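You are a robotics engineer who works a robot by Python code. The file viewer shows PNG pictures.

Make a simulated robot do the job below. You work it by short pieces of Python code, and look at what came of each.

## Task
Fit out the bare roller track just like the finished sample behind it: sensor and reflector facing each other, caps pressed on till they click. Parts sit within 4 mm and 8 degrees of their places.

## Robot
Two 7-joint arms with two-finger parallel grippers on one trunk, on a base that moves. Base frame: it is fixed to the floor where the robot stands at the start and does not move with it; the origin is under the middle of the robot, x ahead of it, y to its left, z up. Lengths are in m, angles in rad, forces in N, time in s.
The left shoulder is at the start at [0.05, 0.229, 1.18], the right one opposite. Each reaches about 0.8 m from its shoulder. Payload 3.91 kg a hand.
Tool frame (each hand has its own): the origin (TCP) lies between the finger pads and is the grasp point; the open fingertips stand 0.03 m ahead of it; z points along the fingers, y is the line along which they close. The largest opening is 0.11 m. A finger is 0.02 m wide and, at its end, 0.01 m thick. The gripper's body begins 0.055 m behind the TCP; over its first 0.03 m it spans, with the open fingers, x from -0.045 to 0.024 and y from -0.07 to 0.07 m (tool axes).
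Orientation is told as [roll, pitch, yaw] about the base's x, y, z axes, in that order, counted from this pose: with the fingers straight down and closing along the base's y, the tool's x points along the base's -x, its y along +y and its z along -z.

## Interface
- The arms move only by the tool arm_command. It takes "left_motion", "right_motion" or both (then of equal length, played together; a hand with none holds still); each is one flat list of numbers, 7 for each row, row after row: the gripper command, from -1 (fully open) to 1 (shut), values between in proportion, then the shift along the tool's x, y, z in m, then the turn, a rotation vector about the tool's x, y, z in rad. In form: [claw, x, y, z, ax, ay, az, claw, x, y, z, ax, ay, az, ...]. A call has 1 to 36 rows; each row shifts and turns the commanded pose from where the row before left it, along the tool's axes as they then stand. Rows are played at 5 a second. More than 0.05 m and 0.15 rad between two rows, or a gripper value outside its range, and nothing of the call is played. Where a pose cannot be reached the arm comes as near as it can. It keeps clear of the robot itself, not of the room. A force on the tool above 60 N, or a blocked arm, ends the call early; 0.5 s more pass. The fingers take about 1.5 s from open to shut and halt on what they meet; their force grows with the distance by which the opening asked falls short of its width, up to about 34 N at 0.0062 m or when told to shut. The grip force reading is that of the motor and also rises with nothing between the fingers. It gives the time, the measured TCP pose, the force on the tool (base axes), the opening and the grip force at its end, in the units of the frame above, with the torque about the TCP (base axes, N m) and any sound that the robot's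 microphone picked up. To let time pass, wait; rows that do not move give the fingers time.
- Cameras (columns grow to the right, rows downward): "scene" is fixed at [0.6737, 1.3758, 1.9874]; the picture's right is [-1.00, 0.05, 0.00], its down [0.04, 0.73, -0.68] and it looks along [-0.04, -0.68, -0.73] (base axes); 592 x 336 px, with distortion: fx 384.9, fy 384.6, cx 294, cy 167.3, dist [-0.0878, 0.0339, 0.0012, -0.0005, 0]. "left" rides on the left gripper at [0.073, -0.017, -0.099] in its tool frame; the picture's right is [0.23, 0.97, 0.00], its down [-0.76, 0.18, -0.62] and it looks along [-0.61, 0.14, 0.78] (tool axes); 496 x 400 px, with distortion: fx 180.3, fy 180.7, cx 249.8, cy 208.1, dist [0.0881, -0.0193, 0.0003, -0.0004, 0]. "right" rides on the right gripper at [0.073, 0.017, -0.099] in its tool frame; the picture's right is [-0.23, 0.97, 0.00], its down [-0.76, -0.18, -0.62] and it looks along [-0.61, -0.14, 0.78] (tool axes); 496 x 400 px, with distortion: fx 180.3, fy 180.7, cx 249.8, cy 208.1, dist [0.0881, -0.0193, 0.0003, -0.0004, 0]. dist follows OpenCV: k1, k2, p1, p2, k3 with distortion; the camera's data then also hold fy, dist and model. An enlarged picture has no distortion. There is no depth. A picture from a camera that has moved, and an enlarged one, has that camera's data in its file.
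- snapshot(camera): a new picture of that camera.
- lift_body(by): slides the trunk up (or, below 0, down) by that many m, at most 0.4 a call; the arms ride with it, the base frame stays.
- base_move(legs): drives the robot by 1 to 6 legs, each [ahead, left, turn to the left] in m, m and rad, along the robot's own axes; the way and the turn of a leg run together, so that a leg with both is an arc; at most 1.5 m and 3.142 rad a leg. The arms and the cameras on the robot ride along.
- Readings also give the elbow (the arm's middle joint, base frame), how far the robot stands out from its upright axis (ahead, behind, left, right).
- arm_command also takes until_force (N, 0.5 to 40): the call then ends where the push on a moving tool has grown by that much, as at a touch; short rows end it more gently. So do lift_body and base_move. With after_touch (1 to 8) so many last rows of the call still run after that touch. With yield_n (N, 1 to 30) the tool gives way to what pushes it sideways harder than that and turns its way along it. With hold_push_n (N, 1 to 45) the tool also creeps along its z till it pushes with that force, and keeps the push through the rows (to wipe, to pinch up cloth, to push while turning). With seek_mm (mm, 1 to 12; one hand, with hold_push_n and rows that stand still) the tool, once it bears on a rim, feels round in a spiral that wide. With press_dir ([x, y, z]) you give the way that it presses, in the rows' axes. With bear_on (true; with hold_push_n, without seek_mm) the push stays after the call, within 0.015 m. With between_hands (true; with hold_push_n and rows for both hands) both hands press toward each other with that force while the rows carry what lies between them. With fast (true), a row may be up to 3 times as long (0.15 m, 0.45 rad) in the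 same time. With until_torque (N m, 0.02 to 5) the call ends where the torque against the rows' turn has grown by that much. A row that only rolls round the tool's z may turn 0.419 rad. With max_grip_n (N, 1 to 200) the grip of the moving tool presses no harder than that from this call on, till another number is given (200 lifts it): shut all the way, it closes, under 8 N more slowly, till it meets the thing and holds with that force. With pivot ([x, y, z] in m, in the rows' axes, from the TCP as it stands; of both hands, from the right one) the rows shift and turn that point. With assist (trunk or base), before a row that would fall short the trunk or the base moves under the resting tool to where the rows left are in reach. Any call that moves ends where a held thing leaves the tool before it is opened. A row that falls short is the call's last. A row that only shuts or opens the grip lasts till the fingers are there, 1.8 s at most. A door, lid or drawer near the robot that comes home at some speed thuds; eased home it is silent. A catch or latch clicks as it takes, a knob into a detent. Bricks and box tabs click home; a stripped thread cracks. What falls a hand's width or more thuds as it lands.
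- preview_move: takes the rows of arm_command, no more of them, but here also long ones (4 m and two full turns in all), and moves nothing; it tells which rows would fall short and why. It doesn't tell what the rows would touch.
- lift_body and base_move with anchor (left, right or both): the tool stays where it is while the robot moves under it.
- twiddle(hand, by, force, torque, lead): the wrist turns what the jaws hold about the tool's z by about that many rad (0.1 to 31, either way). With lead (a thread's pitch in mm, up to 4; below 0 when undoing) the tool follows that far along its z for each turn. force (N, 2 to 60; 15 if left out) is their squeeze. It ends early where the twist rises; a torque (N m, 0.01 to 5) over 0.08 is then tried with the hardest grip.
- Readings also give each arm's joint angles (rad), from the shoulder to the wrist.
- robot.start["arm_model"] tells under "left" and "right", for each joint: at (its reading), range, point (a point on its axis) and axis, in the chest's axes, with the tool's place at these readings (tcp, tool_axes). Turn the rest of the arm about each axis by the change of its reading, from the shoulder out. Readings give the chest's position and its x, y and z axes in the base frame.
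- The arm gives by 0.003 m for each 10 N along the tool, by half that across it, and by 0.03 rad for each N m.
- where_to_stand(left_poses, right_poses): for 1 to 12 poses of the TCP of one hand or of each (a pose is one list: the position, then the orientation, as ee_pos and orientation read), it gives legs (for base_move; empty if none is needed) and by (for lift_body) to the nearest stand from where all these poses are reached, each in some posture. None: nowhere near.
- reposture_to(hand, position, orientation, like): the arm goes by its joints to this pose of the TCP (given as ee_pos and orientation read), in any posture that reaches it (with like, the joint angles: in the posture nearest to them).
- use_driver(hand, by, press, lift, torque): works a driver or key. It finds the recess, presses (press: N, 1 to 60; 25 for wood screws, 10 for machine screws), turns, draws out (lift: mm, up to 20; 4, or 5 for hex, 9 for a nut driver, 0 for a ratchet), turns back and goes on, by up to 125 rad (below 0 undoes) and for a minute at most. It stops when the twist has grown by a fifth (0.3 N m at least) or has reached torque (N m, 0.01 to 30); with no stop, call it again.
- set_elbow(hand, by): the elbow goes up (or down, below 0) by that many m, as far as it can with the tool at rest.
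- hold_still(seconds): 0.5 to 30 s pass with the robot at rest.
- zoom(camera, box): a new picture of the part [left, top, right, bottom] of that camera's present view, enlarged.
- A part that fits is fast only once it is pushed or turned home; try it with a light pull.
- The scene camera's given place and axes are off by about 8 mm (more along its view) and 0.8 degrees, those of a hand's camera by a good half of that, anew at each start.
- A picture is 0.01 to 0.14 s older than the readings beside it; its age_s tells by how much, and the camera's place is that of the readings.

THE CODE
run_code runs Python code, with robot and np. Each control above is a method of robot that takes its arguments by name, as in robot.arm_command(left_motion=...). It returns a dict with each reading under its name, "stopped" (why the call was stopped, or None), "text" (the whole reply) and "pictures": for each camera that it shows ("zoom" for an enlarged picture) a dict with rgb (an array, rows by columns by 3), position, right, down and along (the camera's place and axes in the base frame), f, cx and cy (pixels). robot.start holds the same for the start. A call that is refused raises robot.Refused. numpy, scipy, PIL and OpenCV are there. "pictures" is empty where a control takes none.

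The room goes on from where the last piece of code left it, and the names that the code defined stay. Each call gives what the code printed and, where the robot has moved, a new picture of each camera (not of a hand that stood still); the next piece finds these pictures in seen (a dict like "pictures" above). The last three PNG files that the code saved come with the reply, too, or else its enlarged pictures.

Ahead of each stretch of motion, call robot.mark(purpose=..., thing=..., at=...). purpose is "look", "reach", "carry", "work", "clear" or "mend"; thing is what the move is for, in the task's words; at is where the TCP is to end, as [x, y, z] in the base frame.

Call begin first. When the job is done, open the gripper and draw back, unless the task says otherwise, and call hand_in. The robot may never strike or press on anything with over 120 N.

Request:
begin()

```text
The code runs in /workdir/runs/start0.
time_s: 0.0
left_ee_pos: [0.3424, 0.2396, 1.1538]
left_orientation: [0.001, 0.0, 0.002]
left_contact_force: [-0.8, 0.0, 0.1]
left_wrist_torque: [0.01, -0.03, 0.02]
left_grip_width: 0.1099
left_finger_force: 0.1
left_joint angles: [-0.445, 2.211, 0.834, 2.117, 2.203, -1.501, 0.923]
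left_elbow: [0.148, 0.4701, 1.3506]
right_ee_pos: [0.3514, -0.0283, 1.1888]
right_orientation: [0.0, 0.001, 0.0]
right_contact_force: [0.4, 0.0, -0.2]
right_wrist_torque: [0.0, 0.0, -0.02]
right_grip_width: 0.1101
right_finger_force: 0.0
right_joint angles: [1.899, 0.335, -1.281, 1.791, -1.164, 1.871, -1.576]
right_elbow: [0.3312, -0.3119, 1.2818]
trunk travel left (down, up): [-0.4, 0.103]
robot x, y, heading: [-0.001, -0.001, -0.001]
stands out: [0.405, 0.295, 0.54, 0.373]
chest position: [0.0003, 0.0003, 1.1805]
chest axes: [[1.0, 0.0, 0.0], [0.0, 1.0, 0.0], [0.0, 0.0, 1.0]]
at 0 s; pictures: scene, right, left
```

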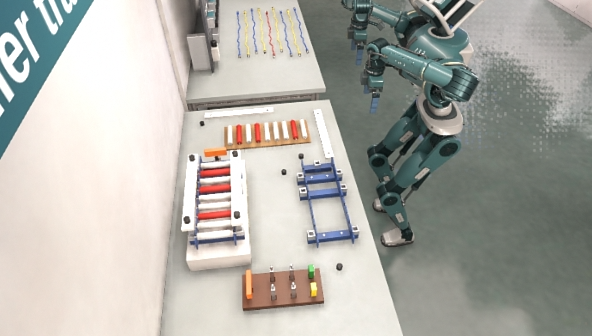

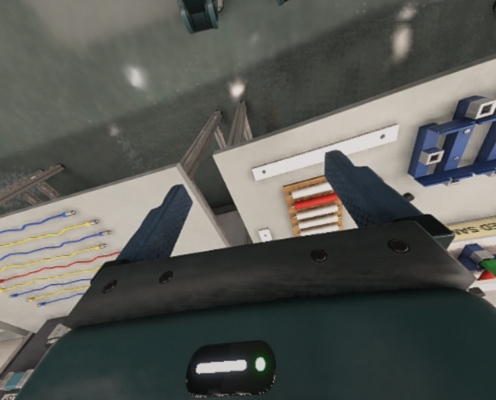

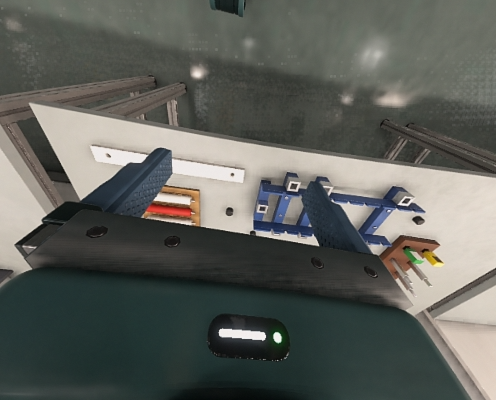

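```python
import json, os
from PIL import Image
print(robot.start.keys())
print({k:v for k,v in robot.start['pictures']['scene'].items() if k!='rgb'})
print({k:v for k,v in robot.start['pictures']['left'].items() if k!='rgb'})
Z={}
def zoom(cam,box,name):
    r=robot.zoom(camera=cam,box=box)
    p=r['pictures']['zoom']
    Z[name]=p
    Image.fromarray(p['rgb']).save(name+'.png')
    print(name,p['rgb'].shape,{k:v for k,v in p.items() if k!='rgb'})
    return p
zoom('scene',[160,140,280,280],'s_sample')
zoom('scene',[270,140,390,280],'s_bare')
zoom('scene',[185,95,345,165],'s_far')
```

```text
dict_keys(['stopped', 'text', 'time_s', 'left_ee_pos', 'left_orientation', 'left_contact_force', 'left_wrist_torque', 'left_grip_width', 'left_finger_force', 'left_joint angles', 'left_elbow', 'right_ee_pos', 'right_orientation', 'right_contact_force', 'right_wrist_torque', 'right_grip_width', 'right_finger_force', 'right_joint angles', 'right_elbow', 'trunk travel left (down, up)', 'robot x, y, heading', 'stands out', 'chest position', 'chest axes', 'pictures', 'arm_model'])
{'position': array([0.6737, 1.3758, 1.9874]), 'right': array([-0.9987,  0.0518,  0.    ]), 'down': array([ 0.0379,  0.7309, -0.6814]), 'along': array([-0.0353, -0.6805, -0.7319]), 'f': 384.9, 'cx': 294.0, 'cy': 167.3, 'fy': 384.6, 'dist': array([-0.0878,  0.0339,  0.0012, -0.0005,  0.    ]), 'model': 'radial', 'age_s': 0.03}
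{'position': array([0.2689, 0.2216, 1.2517]), 'right': array([-2.296e-01,  9.732e-01,  4.000e-04]), 'down': array([0.7607, 0.1793, 0.6239]), 'along': array([ 0.6072,  0.1436, -0.7815]), 'f': 180.3, 'cx': 249.8, 'cy': 208.1, 'fy': 180.7, 'dist': array([ 0.0881, -0.0193,  0.0003, -0.0004,  0.    ]), 'model': 'radial', 'age_s': 0.027}
s_sample (335, 592, 3) {'position': array([0.6737, 1.3758, 1.9874]), 'right': array([-0.9987,  0.0518,  0.    ]), 'down': array([ 0.0379,  0.7309, -0.6814]), 'along': array([-0.0353, -0.6805, -0.7319]), 'f': 906.1, 'cx': 472.7, 'cy': 65.0, 'age_s': 0.03}
s_bare (335, 592, 3) {'position': array([0.6737, 1.3758, 1.9874]), 'right': array([-0.9987,  0.0518,  0.    ]), 'down': array([ 0.0379,  0.7309, -0.6814]), 'along': array([-0.0353, -0.6805, -0.7319]), 'f': 909.4, 'cx': 209.6, 'cy': 65.0, 'age_s': 0.03}
s_far (335, 592, 3) {'position': array([0.6737, 1.3758, 1.9874]), 'right': array([-0.9987,  0.0518,  0.    ]), 'down': array([ 0.0379,  0.7309, -0.6814]), 'along': array([-0.0353, -0.6805, -0.7319]), 'f': 1411.8, 'cx': 403.8, 'cy': 305.6, 'age_s': 0.03}
at 0 s; pictures: s_sample.png, s_bare.png, s_far.png
```

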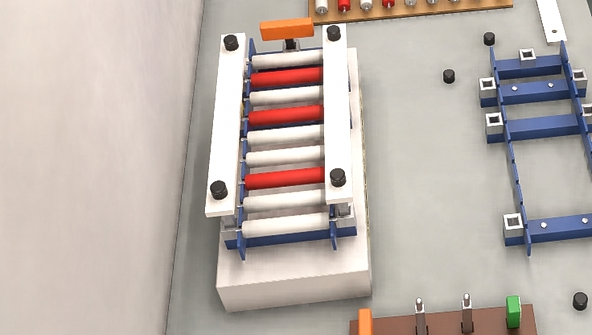

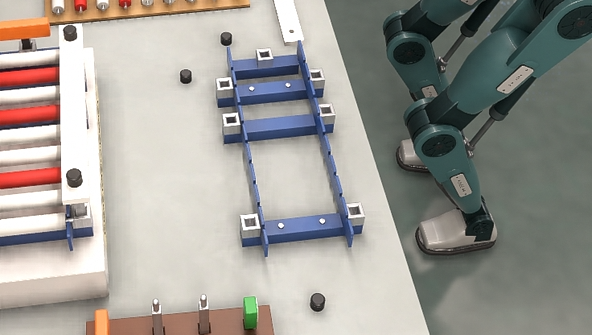

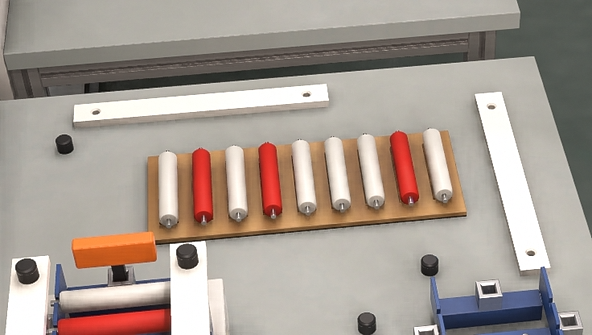

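```python
zoom('scene',[235,255,345,317],'s_near')
zoom('scene',[170,140,268,196],'s_samp_far')
zoom('scene',[170,200,268,256],'s_samp_near')
```

```text
s_near (335, 592, 3) {'position': array([0.6737, 1.3758, 1.9874]), 'right': array([-0.9987,  0.0518,  0.    ]), 'down': array([ 0.0379,  0.7309, -0.6814]), 'along': array([-0.0353, -0.6805, -0.7319]), 'f': 2020.9, 'cx': 317.0, 'cy': -462.6, 'age_s': 0.03}
s_samp_far (335, 592, 3) {'position': array([0.6737, 1.3758, 1.9874]), 'right': array([-0.9987,  0.0518,  0.    ]), 'down': array([ 0.0379,  0.7309, -0.6814]), 'along': array([-0.0353, -0.6805, -0.7319]), 'f': 2277.0, 'cx': 742.9, 'cy': 163.3, 'age_s': 0.03}
s_samp_near (335, 592, 3) {'position': array([0.6737, 1.3758, 1.9874]), 'right': array([-0.9987,  0.0518,  0.    ]), 'down': array([ 0.0379,  0.7309, -0.6814]), 'along': array([-0.0353, -0.6805, -0.7319]), 'f': 2256.4, 'cx': 739.8, 'cy': -191.9, 'age_s': 0.03}
at 0 s; pictures: s_near.png, s_samp_far.png, s_samp_near.png
```

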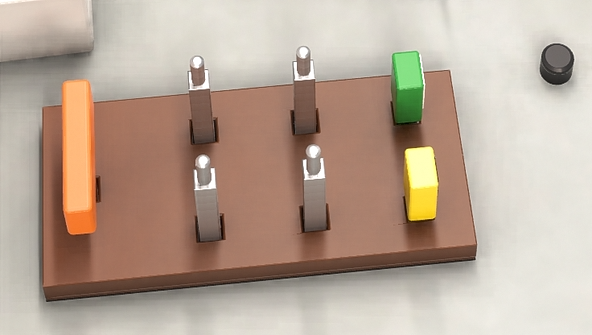

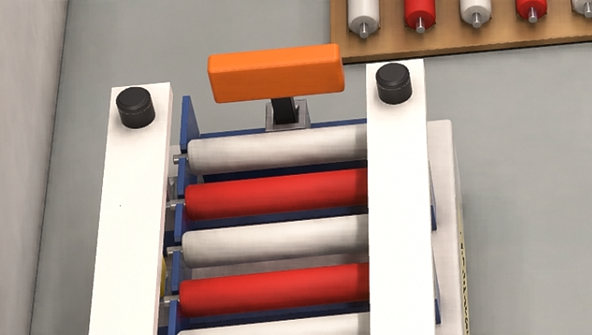

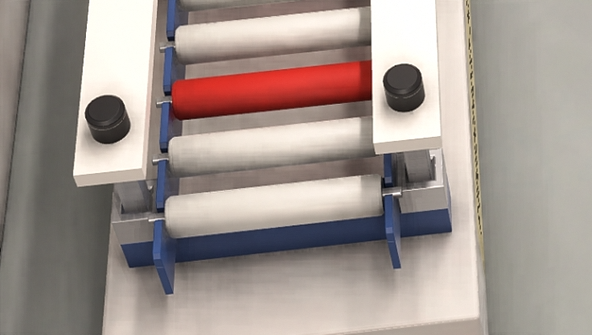

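```python
zoom('scene',[275,150,373,206],'s_bare_far')
zoom('scene',[285,195,383,251],'s_bare_near')
zoom('scene',[170,170,268,226],'s_samp_mid')
```

```text
s_bare_far (335, 592, 3) {'position': array([0.6737, 1.3758, 1.9874]), 'right': array([-0.9987,  0.0518,  0.    ]), 'down': array([ 0.0379,  0.7309, -0.6814]), 'along': array([-0.0353, -0.6805, -0.7319]), 'f': 2287.5, 'cx': 116.5, 'cy': 103.6, 'age_s': 0.03}
s_bare_near (335, 592, 3) {'position': array([0.6737, 1.3758, 1.9874]), 'right': array([-0.9987,  0.0518,  0.    ]), 'down': array([ 0.0379,  0.7309, -0.6814]), 'along': array([-0.0353, -0.6805, -0.7319]), 'f': 2270.1, 'cx': 57.8, 'cy': -163.6, 'age_s': 0.03}
s_samp_mid (335, 592, 3) {'position': array([0.6737, 1.3758, 1.9874]), 'right': array([-0.9987,  0.0518,  0.    ]), 'down': array([ 0.0379,  0.7309, -0.6814]), 'along': array([-0.0353, -0.6805, -0.7319]), 'f': 2273.6, 'cx': 742.5, 'cy': -15.9, 'age_s': 0.03}
at 0 s; pictures: s_bare_far.png, s_bare_near.png, s_samp_mid.png
```

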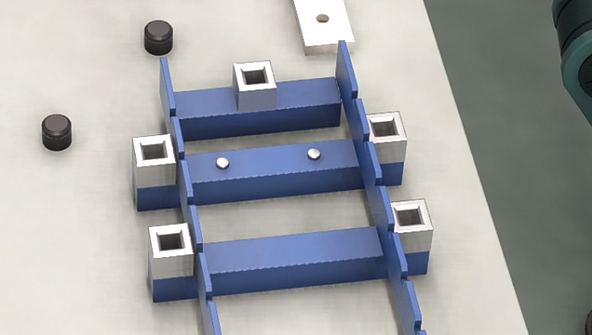

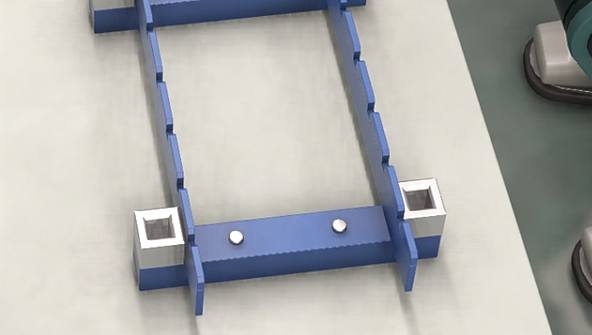

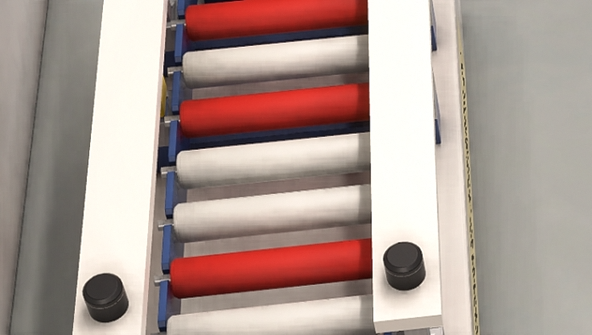

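```python
zoom('left',[240,150,460,310],'l0_a')
zoom('right',[380,80,496,310],'r0_a')
zoom('left',[80,130,260,250],'l0_b')
```

```text
l0_a (394, 496, 3) {'position': array([0.2689, 0.2216, 1.2517]), 'right': array([-2.296e-01,  9.732e-01,  4.000e-04]), 'down': array([0.7607, 0.1793, 0.6239]), 'along': array([ 0.6072,  0.1436, -0.7815]), 'f': 436.1, 'cx': 23.5, 'cy': 146.6, 'age_s': 0.027}
r0_a (394, 496, 3) {'position': array([ 0.2777, -0.0128,  1.2871]), 'right': array([2.289e-01, 9.734e-01, 9.000e-04]), 'down': array([ 0.7615, -0.1797,  0.6227]), 'along': array([ 0.6063, -0.1419, -0.7825]), 'f': 328.2, 'cx': 52.6, 'cy': 218.8, 'age_s': 0.022}
l0_b (394, 496, 3) {'position': array([0.2689, 0.2216, 1.2517]), 'right': array([-2.296e-01,  9.732e-01,  4.000e-04]), 'down': array([0.7607, 0.1793, 0.6239]), 'along': array([ 0.6072,  0.1436, -0.7815]), 'f': 524.5, 'cx': 466.2, 'cy': 248.1, 'age_s': 0.027}
at 0 s; pictures: l0_a.png, r0_a.png, l0_b.png
```

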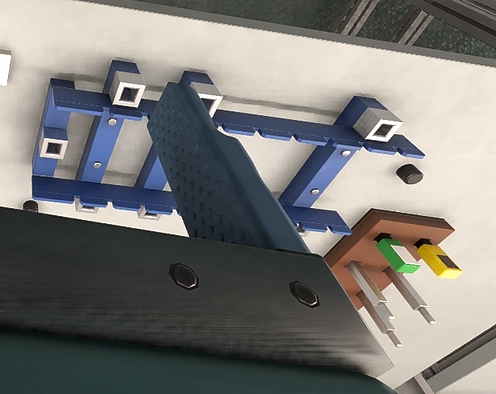

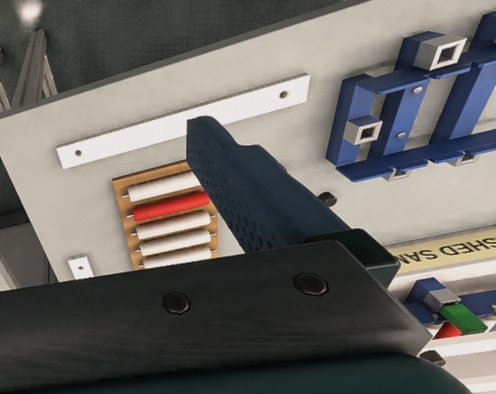

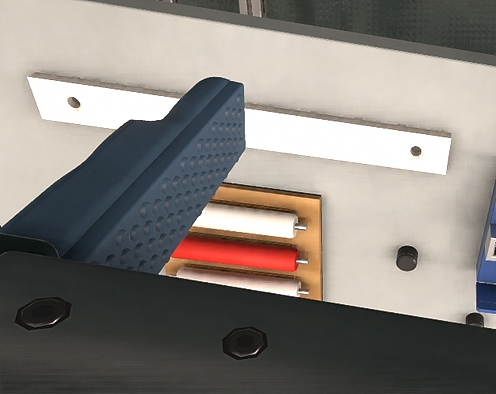

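```python
import cv2
from scipy.spatial.transform import Rotation as Rot
np.set_printoptions(precision=4,suppress=True,linewidth=160)
def camR(p): 
    R=np.array([p['right'],p['down'],p['along']]).T
    u,s,vt=np.linalg.svd(R); return u@vt
def ray(p,uv):
    uv=np.array(uv,float)
    if 'dist' in p and p.get('dist') is not None:
        K=np.array([[p['f'],0,p['cx']],[0,p.get('fy',p['f']),p['cy']],[0,0,1]])
        n=cv2.undistortPointsIter(uv.reshape(1,1,2),K,np.array(p['dist']),None,None,(3,100,1e-9)).ravel()
    else:
        n=np.array([(uv[0]-p['cx'])/p['f'],(uv[1]-p['cy'])/p['f']])
    d=camR(p)@np.array([n[0],n[1],1]); return np.array(p['position']),d/np.linalg.norm(d)
def onz(p,uv,z):
    o,d=ray(p,uv); return o+d*(z-o[2])/d[2]
def tri(obs):
    A=np.zeros((3,3));b=np.zeros(3);rs=[]
    for p,uv in obs:
        o,d=ray(p,uv);M=np.eye(3)-np.outer(d,d);A+=M;b+=M@o;rs.append((o,M))
    x=np.linalg.solve(A,b)
    return x,[round(float(np.linalg.norm(M@(x-o))),4) for o,M in rs]
def proj(p,X):
    X=np.atleast_2d(X).astype(float)
    c=(X-p['position'])@camR(p)
    n=c[:,:2]/c[:,2:]
    if 'dist' in p:
        k1,k2,p1,p2,k3=p['dist'];r2=(n**2).sum(1);x,y=n.T
        f=1+k1*r2+k2*r2**2+k3*r2**3
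        n=np.c_[x*f+2*p1*x*y+p2*(r2+2*x*x),y*f+p1*(r2+2*y*y)+2*p2*x*y]
    return np.c_[n[:,0]*p['f']+p['cx'],n[:,1]*p.get('fy',p['f'])+p['cy']]
print('rail1 hole near',tri([(Z['s_far'],(531,253)),(Z['l0_b'],(416,151)),(Z['r0_a'],(284,95))]))
print('rail1 hole far',tri([(Z['s_far'],(491,106)),(Z['l0_b'],(74,102)),(Z['r0_a'],(78,153))]))
print('end socket',tri([(Z['s_bare_far'],(254,74)),(Z['l0_a'],(52,148)),(Z['r0_a'],(368,131))]))
print('sock near1',tri([(Z['s_bare_far'],(385,126)),(Z['l0_a'],(128,95)),(Z['r0_a'],(448,52))]))
print('sock near3',tri([(Z['s_bare_near'],(421,197)),(Z['l0_a'],(383,130))]))
print('cap',tri([(Z['s_near'],(557,57)),(Z['l0_a'],(411,177))]))
print('green',tri([(Z['s_near'],(407,70)),(Z['l0_a'],(405,268))]))
print('yellow',tri([(Z['s_near'],(421,166)),(Z['l0_a'],(451,272))]))
print(json.dumps(robot.start['arm_model'],default=lambda a:np.array(a).tolist()))
```

```text
rail1 hole near (array([0.477 , 0.2397, 0.8582]), [0.0111, 0.0119, 0.0053])
rail1 hole far (array([ 0.4961, -0.0275,  0.8588]), [0.012, 0.01, 0.0037])
end socket (array([0.5335, 0.3271, 0.8953]), [0.0097, 0.0126, 0.006])
sock near1 (array([0.4541, 0.3798, 0.895 ]), [0.0092, 0.0125, 0.0059])
sock near3 (array([0.4351, 0.6462, 0.8903]), [0.0089, 0.0089])
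cap (array([0.5028, 0.7673, 0.8594]), [0.0091, 0.0091])
green (array([0.6001, 0.8002, 0.9162]), [0.0096, 0.0096])
yellow (array([0.5953, 0.8616, 0.9172]), [0.0073, 0.0073])
{"left": {"at": [-0.44523, 2.21203, 0.83497, 2.11656, 2.20261, -1.50098, 0.9238], "range": [[-1.15192, 2.96706], [-0.40143, 2.56563], [-2.56563, 2.56563], [0.03491, 2.51327], [-2.86234, 2.86234], [-2.00713, 2.00713], [-3.00197, 3.00197]], "point": [[0.05, 0.1646, 0.0], [0.05, 0.229, 0.0], [0.074, 0.3035, 0.0502], [0.1471, 0.4686, 0.1723], [0.2183, 0.4014, 0.1775], [0.3412, 0.2392, 0.1634], [0.3413, 0.2392, 0.1084]], "axis": [[0.0, -1.0, 0.0], [0.9025, 0.0, -0.4306], [-0.2576, -0.8014, -0.5398], [0.4374, 0.4015, -0.8047], [-0.6027, 0.7949, 0.069], [-0.7969, -0.6041, -0.0005], [-0.0008, 0.0002, 1.0]], "slides": [false, false, false, false, false, false, false], "tcp": [0.3414, 0.2391, -0.0266], "tool_axes": [[-1.0, -0.0018, -0.0008], [-0.0018, 1.0, -0.0002], [0.0008, -0.0002, -1.0]]}, "right": {"at": [1.89927, 0.33458, -1.2809, 1.79053, -1.16344, 1.87134, -1.57586], "range": [[-1.15192, 2.96706], [-0.40143, 2.56563], [-2.56563, 2.56563], [0.03491, 2.51327], [-2.86234, 2.86234], [-2.00713, 2.00713], [-3.00197, 3.00197]], "point": [[0.05, -0.1646, 0.0], [0.05, -0.229, 0.0], [0.1332, -0.2595, 0.0283], [0.3313, -0.3127, 0.1019], [0.3502, -0.2235, 0.1379], [0.3513, -0.0286, 0.1985], [0.3513, -0.0286, 0.1435]], "axis": [[0.0, -1.0, 0.0], [0.3225, 0.0, -0.9466], [0.8941, -0.3283, 0.3047], [-0.3979, -0.2701, 0.8768], [0.0057, 0.9549, 0.2967], [-1.0, 0.006, -0.0002], [0.0002, 0.0007, -1.0]], "slides": [false, false, false, false, false, false, false], "tcp": [0.3514, -0.0285, 0.0085], "tool_axes": [[-1.0, 0.0009, -0.0002], [0.0009, 1.0, 0.0007], [0.0002, 0.0007, -1.0]]}}
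at 0 s; pictures: none, as the robot has not moved
```

```python
tiles=[]
for y0 in range(92,320,48):
    for x0 in range(150,390,88):
        r=robot.zoom(camera='scene',box=[x0,y0,x0+98,min(y0+56,336)])
        tiles.append(r['pictures']['zoom'])
def ortho(pics,z,xr,yr,res=0.001,grid=0.05):
    # picture: up = +x, left = +y
    xs=np.arange(xr[1],xr[0],-res);ys=np.arange(yr[1],yr[0],-res)
    X,Y=np.meshgrid(xs,ys,indexing='ij')
    P=np.c_[X.ravel(),Y.ravel(),np.full(X.size,z)]
    out=np.zeros(X.shape+(3,),np.uint8);best=np.zeros(X.shape)
    for p in pics:
        uv=proj(p,P).reshape(X.shape+(2,)).astype(np.float32)
        h,w=p['rgb'].shape[:2]
        m=np.minimum(np.minimum(uv[...,0],w-1-uv[...,0]),np.minimum(uv[...,1],h-1-uv[...,1]))
        front=(((P-p['position'])@camR(p))[:,2]>0.01).reshape(X.shape)
        im=cv2.remap(np.ascontiguousarray(p['rgb']),uv[...,0],uv[...,1],cv2.INTER_CUBIC)
        k=(m>best)&front;out[k]=im[k];best[k]=m[k]
    if grid:
        for x in np.arange(np.ceil(xr[0]/grid)*grid,xr[1],grid):
            r=int(round((xr[1]-x)/res));cv2.line(out,(0,r),(8,r),(255,0,255),1);cv2.putText(out,'%.3f'%x,(10,r+4),0,0.35,(255,0,255),1)
        for y in np.arange(np.ceil(yr[0]/grid)*grid,yr[1],grid):
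            c=int(round((yr[1]-y)/res));cv2.line(out,(c,0),(c,8),(255,0,255),1);cv2.putText(out,'%.3f'%y,(c-15,20),0,0.35,(255,0,255),1)
        for x in np.arange(np.ceil(xr[0]/grid)*grid,xr[1],grid):
            for y in np.arange(np.ceil(yr[0]/grid)*grid,yr[1],grid):
                cv2.circle(out,(int(round((yr[1]-y)/res)),int(round((xr[1]-x)/res))),1,(255,0,255),-1)
    return out
Image.fromarray(ortho(tiles,0.865,(0.33,1.2),(-0.2,1.0))).save('map.png')
```

```text
at 0 s; pictures: map.png
```

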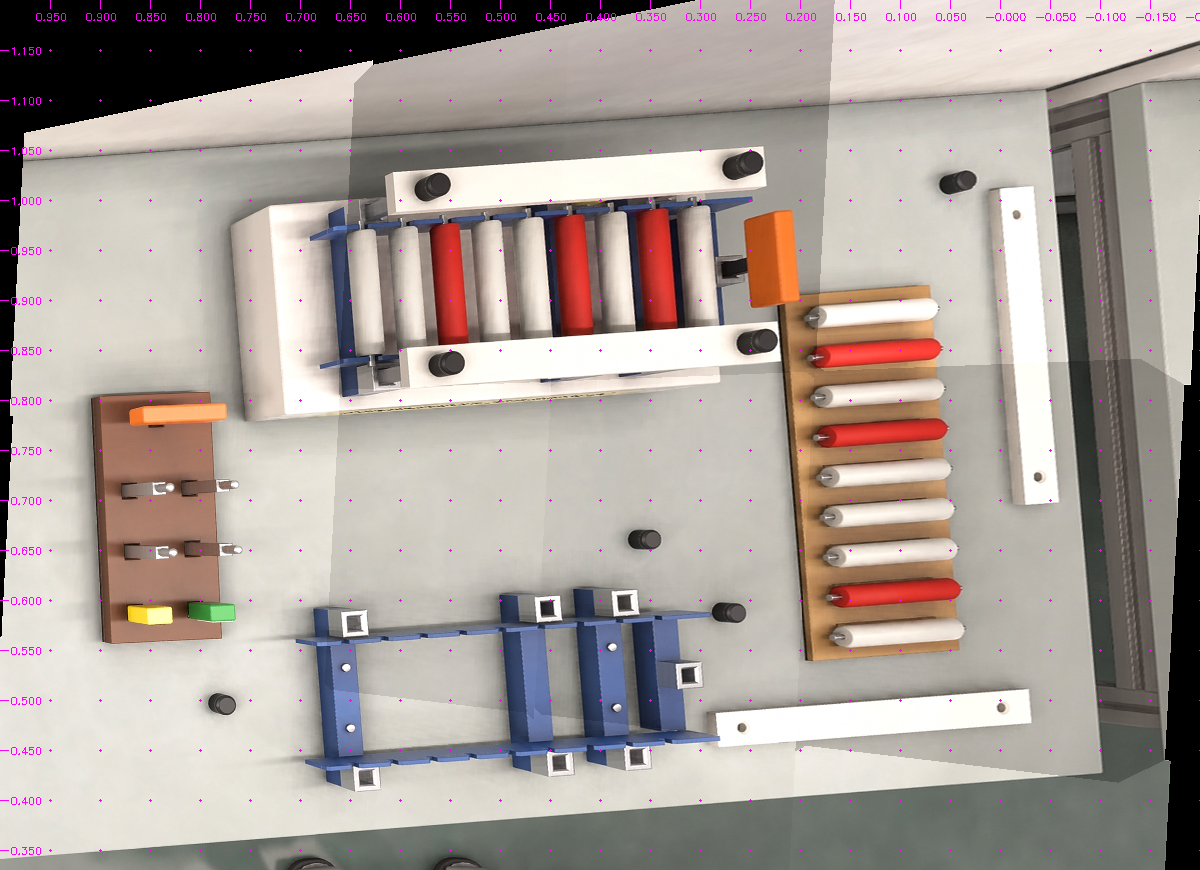

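```python
zoom('scene',[300,0,520,260],'s_robot')
zoom('left',[0,0,496,200],'l0_c')
for name,pose in [('farcap',[1.02,0.03,0.89,0,0,0]),('farcap lean30',[1.02,0.03,0.89,0,-0.52,0]),('farcap lean45',[1.02,0.03,0.89,0,-0.78,0]),('farcap lean60',[1.02,0.03,0.89,0,-1.05,0]),('roller9',[0.89,0.10,0.89,0,0,1.57]),('roller9b',[0.89,0.10,0.89,0,0,-1.57]),('rail2',[0.85,-0.04,0.89,0,0,0])]:
    try:
        r=robot.where_to_stand(right_poses=[pose]);print(name,r['text'])
    except Exception as e: print(name,e)
```

```text
s_robot (335, 592, 3) {'position': array([0.6737, 1.3758, 1.9874]), 'right': array([-0.9987,  0.0518,  0.    ]), 'down': array([ 0.0379,  0.7309, -0.6814]), 'along': array([-0.0353, -0.6805, -0.7319]), 'f': 476.0, 'cx': 198.9, 'cy': 216.3, 'age_s': 0.03}
l0_c (394, 496, 3) {'position': array([0.2689, 0.2216, 1.2517]), 'right': array([-0.2296,  0.9732,  0.0004]), 'down': array([0.7607, 0.1793, 0.6239]), 'along': array([ 0.6072,  0.1436, -0.7815]), 'f': 196.8, 'cx': 249.2, 'cy': 211.2, 'age_s': 0.027}
farcap legs: None
by: None
farcap lean30 legs: [[0.225, 0.15, 0.0], [0.0, 0.0, 0.524]]
by: -0.1
farcap lean45 legs: [[0.225, 0.15, 0.0], [0.0, 0.0, 0.524]]
by: -0.1
farcap lean60 legs: [[0.225, 0.15, 0.0], [0.0, 0.0, 0.524]]
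by: -0.1
roller9 legs: [[0.225, 0.15, 0.0], [0.0, 0.0, 0.524]]
by: -0.1
roller9b legs: [[0.225, 0.15, 0.0], [0.0, 0.0, 0.524]]
by: -0.1
rail2 legs: [[0.225, 0.15, 0.0], [0.0, 0.0, 0.524]]
by: 0.0
at 0 s; pictures: scene, s_robot.png, l0_c.png
```

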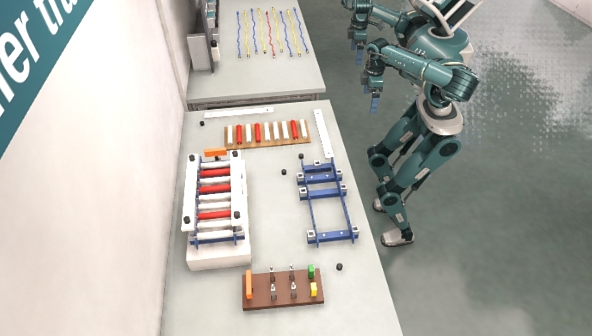

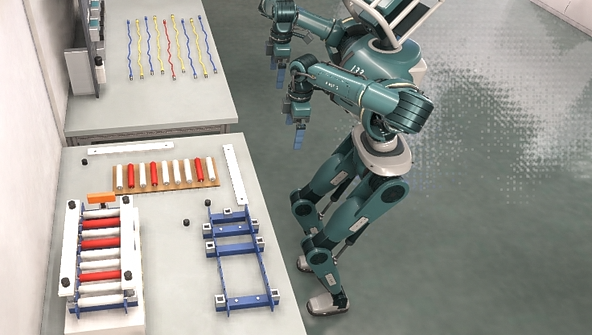

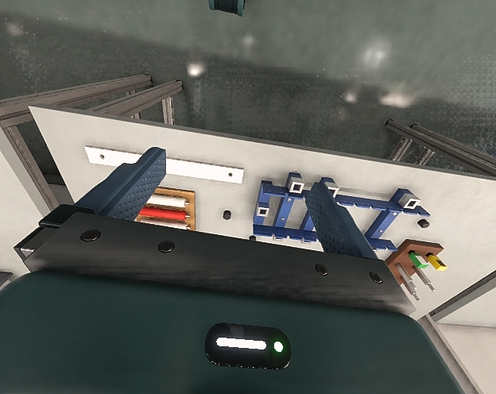

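```python
from scipy.optimize import least_squares
AM=robot.start['arm_model']
R0=np.diag([-1.,1,-1])
def Rrpy(o): return Rot.from_euler('xyz',o).as_matrix()@R0
def rpy(R): return Rot.from_matrix(R@R0.T).as_euler('xyz')
def Rz(a): return Rot.from_euler('z',a).as_matrix()
def fk(h,q,full=False):
    m=AM[h];R=np.eye(3);t=np.zeros(3);pts=[]
    for i in range(7):
        a=np.array(m['axis'][i]);a=a/np.linalg.norm(a);p=np.array(m['point'][i])
        pts.append(R@p+t)
        Ri=Rot.from_rotvec(a*(q[i]-m['at'][i])).as_matrix()
        t=R@(p-Ri@p)+t;R=R@Ri
    P=R@np.array(m['tcp'])+t;RR=R@np.array(m['tool_axes']).T
    return (P,RR,pts) if full else (P,RR)
def ik(h,P,R,base,zc=1.18,q0=None,w=0.002):
    m=AM[h];rg=np.array(m['range']);B=Rz(base[2])
    Pc=B.T@(np.array(P)-np.array([base[0],base[1],zc]));Rc=B.T@R
    if q0 is None:q0=np.array(m['at'])
    q0=np.clip(q0,rg[:,0]+0.03,rg[:,1]-0.03)
    def f(q):
        p,r=fk(h,q);return np.r_[(p-Pc),0.2*Rot.from_matrix(r@Rc.T).as_rotvec(),w*(q-q0)]
    s=least_squares(f,q0,bounds=(rg[:,0]+0.02,rg[:,1]-0.02))
    return s.x,np.linalg.norm(s.fun[:6])
for h in ['left','right']:
    q=np.array(AM[h]['at']);q[3]=0.035
    P,R,pts=fk(h,q,True);print(h,'max wrist reach',np.linalg.norm(pts[5]-pts[1]))
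    for e in [0.3,0.5,0.8]:
        q[3]=e;P,R,pts=fk(h,q,True);print(e,np.linalg.norm(pts[5]-pts[1]))
for hand,poses in [('right',[[0.885,0.1,0.89,0,0,1.64],[0.565,0.1,0.89,0,0,1.64],[0.52,0.35,0.92,0,0,0.07],[0.5,0.67,0.92,0,0,0.07]]),
                   ('right',[[0.885,0.1,0.89,0,0,-1.5],[0.565,0.1,0.89,0,0,-1.5],[0.52,0.35,0.92,0,0,0.07],[0.5,0.67,0.92,0,0,0.07]]),
                   ('left',[[0.79,0.84,0.95,0,0,0.07],[0.6,0.86,0.95,0,0,0.07],[0.53,0.327,0.95,0,0,0.07],[0.435,0.645,0.95,0,0,0.07]])]:
    print(robot.where_to_stand(**{hand+'_poses':poses})['text'])
```

```text
left max wrist reach 0.6106111183084271
0.3 0.6091284771885107
0.5 0.6009322713338271
0.8 0.5774252029174458
right max wrist reach 0.6107154367720146
0.3 0.6092255095597314
0.5 0.6010226249005863
0.8 0.5775037917392375
legs: [[0.15, 0.3, 0.0], [0.0, 0.0, 1.047]]
by: -0.2
legs: [[0.15, 0.3, 0.0], [0.0, 0.0, 1.047]]
by: -0.2
legs: [[0.15, 0.45, 0.0], [0.0, 0.0, -0.262]]
by: 0.1
at 0 s; pictures: scene
```

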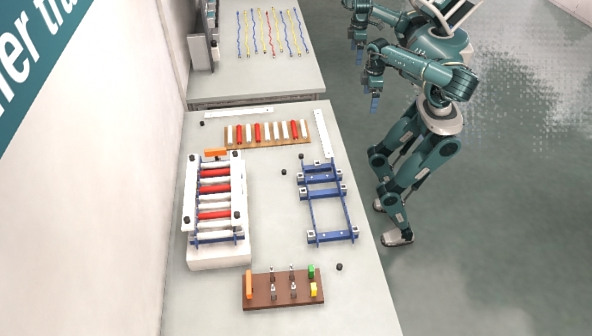

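```python
a=0.075
Lp=[([0.79,0.835,0.96],a+1.571),([0.79,0.835,1.04],a+1.571),([0.72,0.87,0.96],a),([0.72,0.87,1.05],a),([0.595,0.86,0.93],a),([0.6,0.8,0.93],a),
    ([0.435,0.645,0.96],a),([0.454,0.38,0.96],a),([0.61,0.39,0.96],a),([0.454,0.38,1.05],a),([0.45,0.46,0.93],a),([0.45,0.46,0.93],a-3.14),([0.533,0.327,0.95],a)]
for base in [(0.16,0.50,-0.25),(0.17,0.55,-0.2),(0.16,0.55,-0.35)]:
  for zc in [1.18]:
    print(base,zc);q=None
    for P,y in Lp:
        q,e=ik('left',P,Rrpy([0,0,y]),base,zc)
        print('  ',P,round(y,2),np.round(q,2),round(e,4),np.round(fk('left',q,True)[2][3],2))
Rp=[([0.885,0.11,0.895],a-1.571),([0.885,0.11,0.97],a-1.571),([0.565,0.09,0.895],a-1.571),([0.53,0.36,0.92],a),([0.51,0.67,0.92],a),([0.51,0.67,1.02],a),([0.855,-0.04,0.885],a-1.571),([0.487,0.1,0.885],a-1.571),([0.445,0.51,0.98],a-1.571),([0.6,0.52,0.98],a-1.571),([0.487,0.1,0.885],a+1.571),([0.445,0.51,0.98],a+1.571)]
for base in [(0.19,0.33,0.45),(0.19,0.33,0.65)]:
  for zc in [1.18,1.12]:
    print(base,zc);q=None
    for P,y in Rp:
        q,e=ik('right',P,Rrpy([0,0,y]),base,zc)
        print('  ',P,round(y,2),np.round(q,2),round(e,4),np.round(fk('right',q,True)[2][3],2))
```

```text
0.93] 0.07 [-0.72  1.71  0.44  2.05  1.54 -1.27  0.88] 0.0 [0.1  0.53 0.03]
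   [0.435, 0.645, 0.96] 0.07 [-0.88  2.3   0.65  2.49  1.71 -1.04  1.7 ] 0.0351 [0.23 0.45 0.13]
   [0.454, 0.38, 0.96] 0.07 [-1.13  2.55  1.11  2.31  1.68 -0.84  1.94] 0.1177 [0.3  0.39 0.11]
   [0.61, 0.39, 0.96] 0.07 [-1.13  2.55  1.02  1.97  1.78 -0.86  1.57] 0.1074 [0.3  0.39 0.1 ]
   [0.454, 0.38, 1.05] 0.07 [-1.13  2.55  1.37  2.25  1.87 -1.07  1.92] 0.0987 [0.29 0.39 0.11]
   [0.45, 0.46, 0.93] 0.07 [-1.13  2.55  0.97  2.37  1.58 -0.87  1.99] 0.0711 [0.3  0.39 0.1 ]
   [0.45, 0.46, 0.93] -3.06 [-1.13  2.55  0.97  2.37  1.58 -0.87 -1.14] 0.0712 [0.3  0.39 0.1 ]
   [0.533, 0.327, 0.95] 0.07 [-1.13  2.55  1.06  2.14  1.71 -0.75  1.76] 0.1544 [0.3  0.39 0.1 ]
(0.17, 0.55, -0.2) 1.18
   [0.79, 0.835, 0.96] 1.65 [-1.11  2.45  0.53  1.17  2.24 -1.11  1.97] 0.0 [0.28 0.42 0.09]
   [0.79, 0.835, 1.04] 1.65 [-0.96  2.45  0.54  1.16  2.26 -1.27  1.96] 0.0 [0.26 0.42 0.13]
   [0.72, 0.87, 0.96] 0.07 [-0.97  2.14  0.6   1.53  1.93 -1.15  0.57] 0.0 [0.2  0.48 0.09]
   [0.72, 0.87, 1.05] 0.07 [-0.79  2.13  0.63  1.51  1.98 -1.37  0.55] 0.0 [0.19 0.48 0.11]
   [0.595, 0.86, 0.93] 0.07 [-0.73  1.77  0.43  2.06  1.56 -1.23  0.87] 0.0 [0.11 0.53 0.04]
   [0.6, 0.8, 0.93] 0.07 [-0.86  2.02  0.5   2.08  1.64 -1.08  1.06] 0.0 [0.17 0.5  0.08]
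   [0.435, 0.645, 0.96] 0.07 [-1.02  2.55  0.88  2.49  1.65 -1.02  1.97] 0.0161 [0.28 0.39 0.13]
   [0.454, 0.38, 0.96] 0.07 [-1.13  2.55  1.13  2.31  1.68 -0.74  1.91] 0.1689 [0.3  0.39 0.11]
   [0.61, 0.39, 0.96] 0.07 [-1.13  2.55  1.06  2.02  1.76 -0.76  1.59] 0.1601 [0.3  0.39 0.1 ]
   [0.454, 0.38, 1.05] 0.07 [-1.13  2.55  1.37  2.26  1.85 -0.93  1.89] 0.1497 [0.29 0.39 0.11]
   [0.45, 0.46, 0.93] 0.07 [-1.13  2.55  1.02  2.36  1.6  -0.78  1.95] 0.119 [0.3  0.39 0.1 ]
   [0.45, 0.46, 0.93] -3.06 [-1.13  2.55  1.02  2.36  1.6  -0.78 -1.19] 0.1191 [0.3  0.39 0.1 ]
   [0.533, 0.327, 0.95] 0.07 [-1.13  2.55  1.09  2.17  1.7  -0.66  1.76] 0.2086 [0.3  0.39 0.1 ]
(0.16, 0.55, -0.35) 1.18
   [0.79, 0.835, 0.96] 1.65 [-0.97  2.22  0.43  1.28  2.15 -1.11  2.01] 0.0 [0.22 0.47 0.09]
   [0.79, 0.835, 1.04] 1.65 [-0.8   2.22  0.44  1.27  2.15 -1.29  2.01] 0.0 [0.2  0.47 0.12]
   [0.72, 0.87, 0.96] 0.07 [-0.76  1.86  0.47  1.61  1.78 -1.26  0.6 ] 0.0 [0.13 0.52 0.06]
   [0.72, 0.87, 1.05] 0.07 [-0.57  1.86  0.53  1.59  1.81 -1.51  0.59] 0.0 [0.12 0.52 0.07]
   [0.595, 0.86, 0.93] 0.07 [-0.87  1.35  0.76  2.11  1.38 -1.54  0.81] 0.0 [ 0.02  0.53 -0.05]
   [0.6, 0.8, 0.93] 0.07 [-0.74  1.6   0.51  2.15  1.46 -1.37  1.04] 0.0 [0.08 0.54 0.  ]
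   [0.435, 0.645, 0.96] 0.07 [-0.92  2.45  0.72  2.49  1.72 -0.99  1.93] 0.0352 [0.26 0.42 0.14]
   [0.454, 0.38, 0.96] 0.07 [-1.13  2.55  1.1   2.27  1.69 -0.82  2.  ] 0.1303 [0.3  0.39 0.11]
   [0.61, 0.39, 0.96] 0.07 [-1.13  2.55  1.02  1.95  1.79 -0.85  1.64] 0.1124 [0.3  0.39 0.1 ]
   [0.454, 0.38, 1.05] 0.07 [-1.13  2.55  1.35  2.21  1.86 -1.04  1.98] 0.1114 [0.29 0.39 0.11]
   [0.45, 0.46, 0.93] 0.07 [-1.13  2.55  0.99  2.34  1.6  -0.85  2.06] 0.0842 [0.3  0.39 0.1 ]
   [0.45, 0.46, 0.93] -3.06 [-1.13  2.55  0.99  2.34  1.6  -0.85 -1.08] 0.0843 [0.3  0.39 0.1 ]
   [0.533, 0.327, 0.95] 0.07 [-1.13  2.55  1.05  2.1   1.73 -0.73  1.82] 0.1635 [0.3  0.39 0.1 ]
(0.19, 0.33, 0.45) 1.18
   [0.885, 0.11, 0.895] -1.5 [ 1.4   0.98 -1.61  0.96 -1.54  1.36 -1.21] 0.0 [ 0.24 -0.47 -0.03]
   [0.885, 0.11, 0.97] -1.5 [ 1.54  1.02 -1.59  1.02 -1.56  1.52 -1.19] 0.0 [ 0.23 -0.48 -0.01]
   [0.565, 0.09, 0.895] -1.5 [ 1.45  1.81 -1.88  2.41 -1.88  1.27 -0.55] 0.0001 [-0.01 -0.53  0.  ]
   [0.53, 0.36, 0.92] 0.07 [ 1.4   0.72 -1.66  2.25 -1.8   1.5  -1.22] 0.0 [ 0.29 -0.42 -0.04]
   [0.51, 0.67, 0.92] 0.07 [ 1.48 -0.32 -1.71  0.98 -1.58  1.43 -1.47] 0.0 [ 0.34 -0.11 -0.03]
   [0.51, 0.67, 1.02] 0.07 [ 1.67 -0.3  -1.6   1.01 -1.46  1.57 -1.46] 0.0 [ 0.34 -0.12  0.03]
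   [0.855, -0.04, 0.885] -1.5 [ 1.35  1.24 -1.64  0.94 -1.46  1.3  -1.51] 0.0 [ 0.17 -0.52 -0.03]
   [0.487, 0.1, 0.885] -1.5 [ 1.33  1.85 -1.95  2.49 -1.93  1.18 -0.51] 0.0322 [-0.02 -0.53  0.01]
   [0.445, 0.51, 0.98] -1.5 [ 1.56  0.12 -1.59  1.93 -1.59  1.56  0.62] 0.0001 [ 0.36 -0.24 -0.01]
   [0.6, 0.52, 0.98] -1.5 [ 1.57  0.27 -1.6   1.57 -1.58  1.54  0.11] 0.0 [ 0.35 -0.29 -0.  ]
   [0.487, 0.1, 0.885] 1.65 [ 1.78  1.37 -2.55  2.49 -2.13  1.28 -2.98] 0.0707 [ 0.12 -0.53 -0.  ]
   [0.445, 0.51, 0.98] 1.65 [ 1.57  0.12 -1.6   1.93 -1.58  1.54 -2.53] 0.0 [ 0.36 -0.24 -0.  ]
(0.19, 0.33, 0.45) 1.12
   [0.885, 0.11, 0.895] -1.5 [ 1.51  1.01 -1.59  1.01 -1.56  1.49 -1.19] 0.0 [ 0.23 -0.48 -0.01]
   [0.885, 0.11, 0.97] -1.5 [ 1.65  1.01 -1.57  1.01 -1.57  1.65 -1.19] 0.0 [ 0.23 -0.48  0.01]
   [0.565, 0.09, 0.895] -1.5 [ 1.57  1.88 -1.73  2.47 -1.69  1.47 -0.6 ] 0.0001 [-0.02 -0.53 -0.  ]
   [0.53, 0.36, 0.92] 0.07 [ 1.52  0.73 -1.56  2.28 -1.61  1.58 -1.21] 0.0 [ 0.29 -0.42 -0.01]
   [0.51, 0.67, 0.92] 0.07 [ 1.59 -0.3  -1.64  1.01 -1.51  1.52 -1.45] 0.0 [ 0.34 -0.12  0.01]
   [0.51, 0.67, 1.02] 0.07 [ 1.78 -0.32 -1.53  0.96 -1.4   1.66 -1.48] 0.0 [ 0.33 -0.11  0.06]
   [0.855, -0.04, 0.885] -1.5 [ 1.48  1.28 -1.61  1.   -1.52  1.45 -1.48] 0.0 [ 0.16 -0.52 -0.01]
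   [0.487, 0.1, 0.885] -1.5 [ 1.38  1.92 -1.68  2.49 -1.6   1.39 -0.64] 0.049 [-0.04 -0.53  0.01]
   [0.445, 0.51, 0.98] -1.5 [ 1.83  0.12 -1.63  1.91 -1.34  1.46  0.58] 0.0001 [ 0.35 -0.25  0.08]
   [0.6, 0.52, 0.98] -1.5 [ 1.71  0.26 -1.59  1.56 -1.43  1.59  0.1 ] 0.0 [ 0.35 -0.29  0.04]
   [0.487, 0.1, 0.885] 1.65 [ 2.1   1.28 -2.55  2.49 -1.72  1.44 -2.98] 0.097 [ 0.14 -0.52  0.04]
   [0.445, 0.51, 0.98] 1.65 [ 1.64  0.11 -1.47  1.91 -1.47  1.65 -2.53] 0.0 [ 0.36 -0.24  0.02]
(0.19, 0.33, 0.65) 1.18
   [0.885, 0.11, 0.895] -1.5 [ 1.4   1.34 -1.67  1.18 -1.5   1.31 -1.17] 0.0 [ 0.14 -0.53 -0.02]
   [0.885, 0.11, 0.97] -1.5 [ 1.54  1.38 -1.6   1.23 -1.56  1.51 -1.15] 0.0 [ 0.13 -0.53 -0.  ]
   [0.565, 0.09, 0.895] -1.5 [ 1.52  2.22 -1.99  2.48 -1.93  1.27 -0.69] 0.0001 [-0.12 -0.49  0.  ]
   [0.53, 0.36, 0.92] 0.07 [ 1.37  0.98 -1.66  2.42 -1.84  1.49 -1.12] 0.0 [ 0.23 -0.48 -0.04]
   [0.51, 0.67, 0.92] 0.07 [ 1.48 -0.02 -1.68  1.26 -1.62  1.44 -1.28] 0.0 [ 0.36 -0.2  -0.03]
   [0.51, 0.67, 1.02] 0.07 [ 1.65 -0.01 -1.58  1.28 -1.49  1.58 -1.27] 0.0 [ 0.36 -0.21  0.02]
   [0.855, -0.04, 0.885] -1.5 [ 1.39  1.57 -1.78  1.08 -1.38  1.23 -1.52] 0.0 [ 0.07 -0.54 -0.01]
   [0.487, 0.1, 0.885] -1.5 [ 1.44  2.31 -2.13  2.49 -1.91  1.14 -0.79] 0.0432 [-0.15 -0.47  0.01]
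   [0.445, 0.51, 0.98] -1.5 [ 1.52  0.33 -1.56  2.09 -1.62  1.59  0.77] 0.0001 [ 0.35 -0.31 -0.02]
   [0.6, 0.52, 0.98] -1.5 [ 1.54  0.55 -1.56  1.79 -1.6   1.57  0.24] 0.0001 [ 0.32 -0.37 -0.01]
   [0.487, 0.1, 0.885] 1.65 [-0.24  2.23 -1.13  2.49 -2.43  0.19 -2.98] 0.0431 [ 0.1  -0.49  0.17]
   [0.445, 0.51, 0.98] 1.65 [ 1.56  0.33 -1.59  2.09 -1.6   1.55 -2.37] 0.0 [ 0.35 -0.31 -0.  ]
(0.19, 0.33, 0.65) 1.12
   [0.885, 0.11, 0.895] -1.5 [ 1.51  1.38 -1.62  1.22 -1.55  1.47 -1.15] 0.0 [ 0.13 -0.53 -0.01]
   [0.885, 0.11, 0.97] -1.5 [ 1.65  1.38 -1.54  1.22 -1.6   1.68 -1.15] 0.0 [ 0.13 -0.53  0.01]
   [0.565, 0.09, 0.895] -1.5 [ 1.61  2.28 -1.76  2.49 -1.68  1.5  -0.77] 0.0103 [-0.14 -0.48 -0.01]
   [0.53, 0.36, 0.92] 0.07 [ 1.51  0.99 -1.55  2.45 -1.62  1.58 -1.11] 0.0 [ 0.24 -0.48 -0.01]
   [0.51, 0.67, 0.92] 0.07 [ 1.58 -0.01 -1.62  1.29 -1.54  1.53 -1.27] 0.0 [ 0.36 -0.21  0.  ]
   [0.51, 0.67, 1.02] 0.07 [ 1.75 -0.02 -1.53  1.24 -1.41  1.67 -1.29] 0.0 [ 0.35 -0.2   0.06]
   [0.855, -0.04, 0.885] -1.5 [ 1.52  1.63 -1.68  1.14 -1.5   1.42 -1.49] 0.0 [ 0.05 -0.54 -0.  ]
   [0.487, 0.1, 0.885] -1.5 [ 1.51  2.41 -1.83  2.49 -1.58  1.41 -0.93] 0.061 [-0.17 -0.45  0.01]
   [0.445, 0.51, 0.98] -1.5 [ 1.81  0.33 -1.62  2.08 -1.35  1.49  0.74] 0.0001 [ 0.34 -0.31  0.07]
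   [0.6, 0.52, 0.98] -1.5 [ 1.7   0.55 -1.57  1.77 -1.45  1.61  0.24] 0.0001 [ 0.32 -0.37  0.04]
   [0.487, 0.1, 0.885] 1.65 [-0.28  2.55 -1.17  2.49 -2.84 -0.21 -2.54] 0.0613 [ 0.13 -0.42  0.23]
   [0.445, 0.51, 0.98] 1.65 [ 1.62  0.32 -1.45  2.08 -1.46  1.67 -2.37] 0.0 [ 0.35 -0.31  0.02]
at 0 s; pictures: none, as the robot has not moved
```

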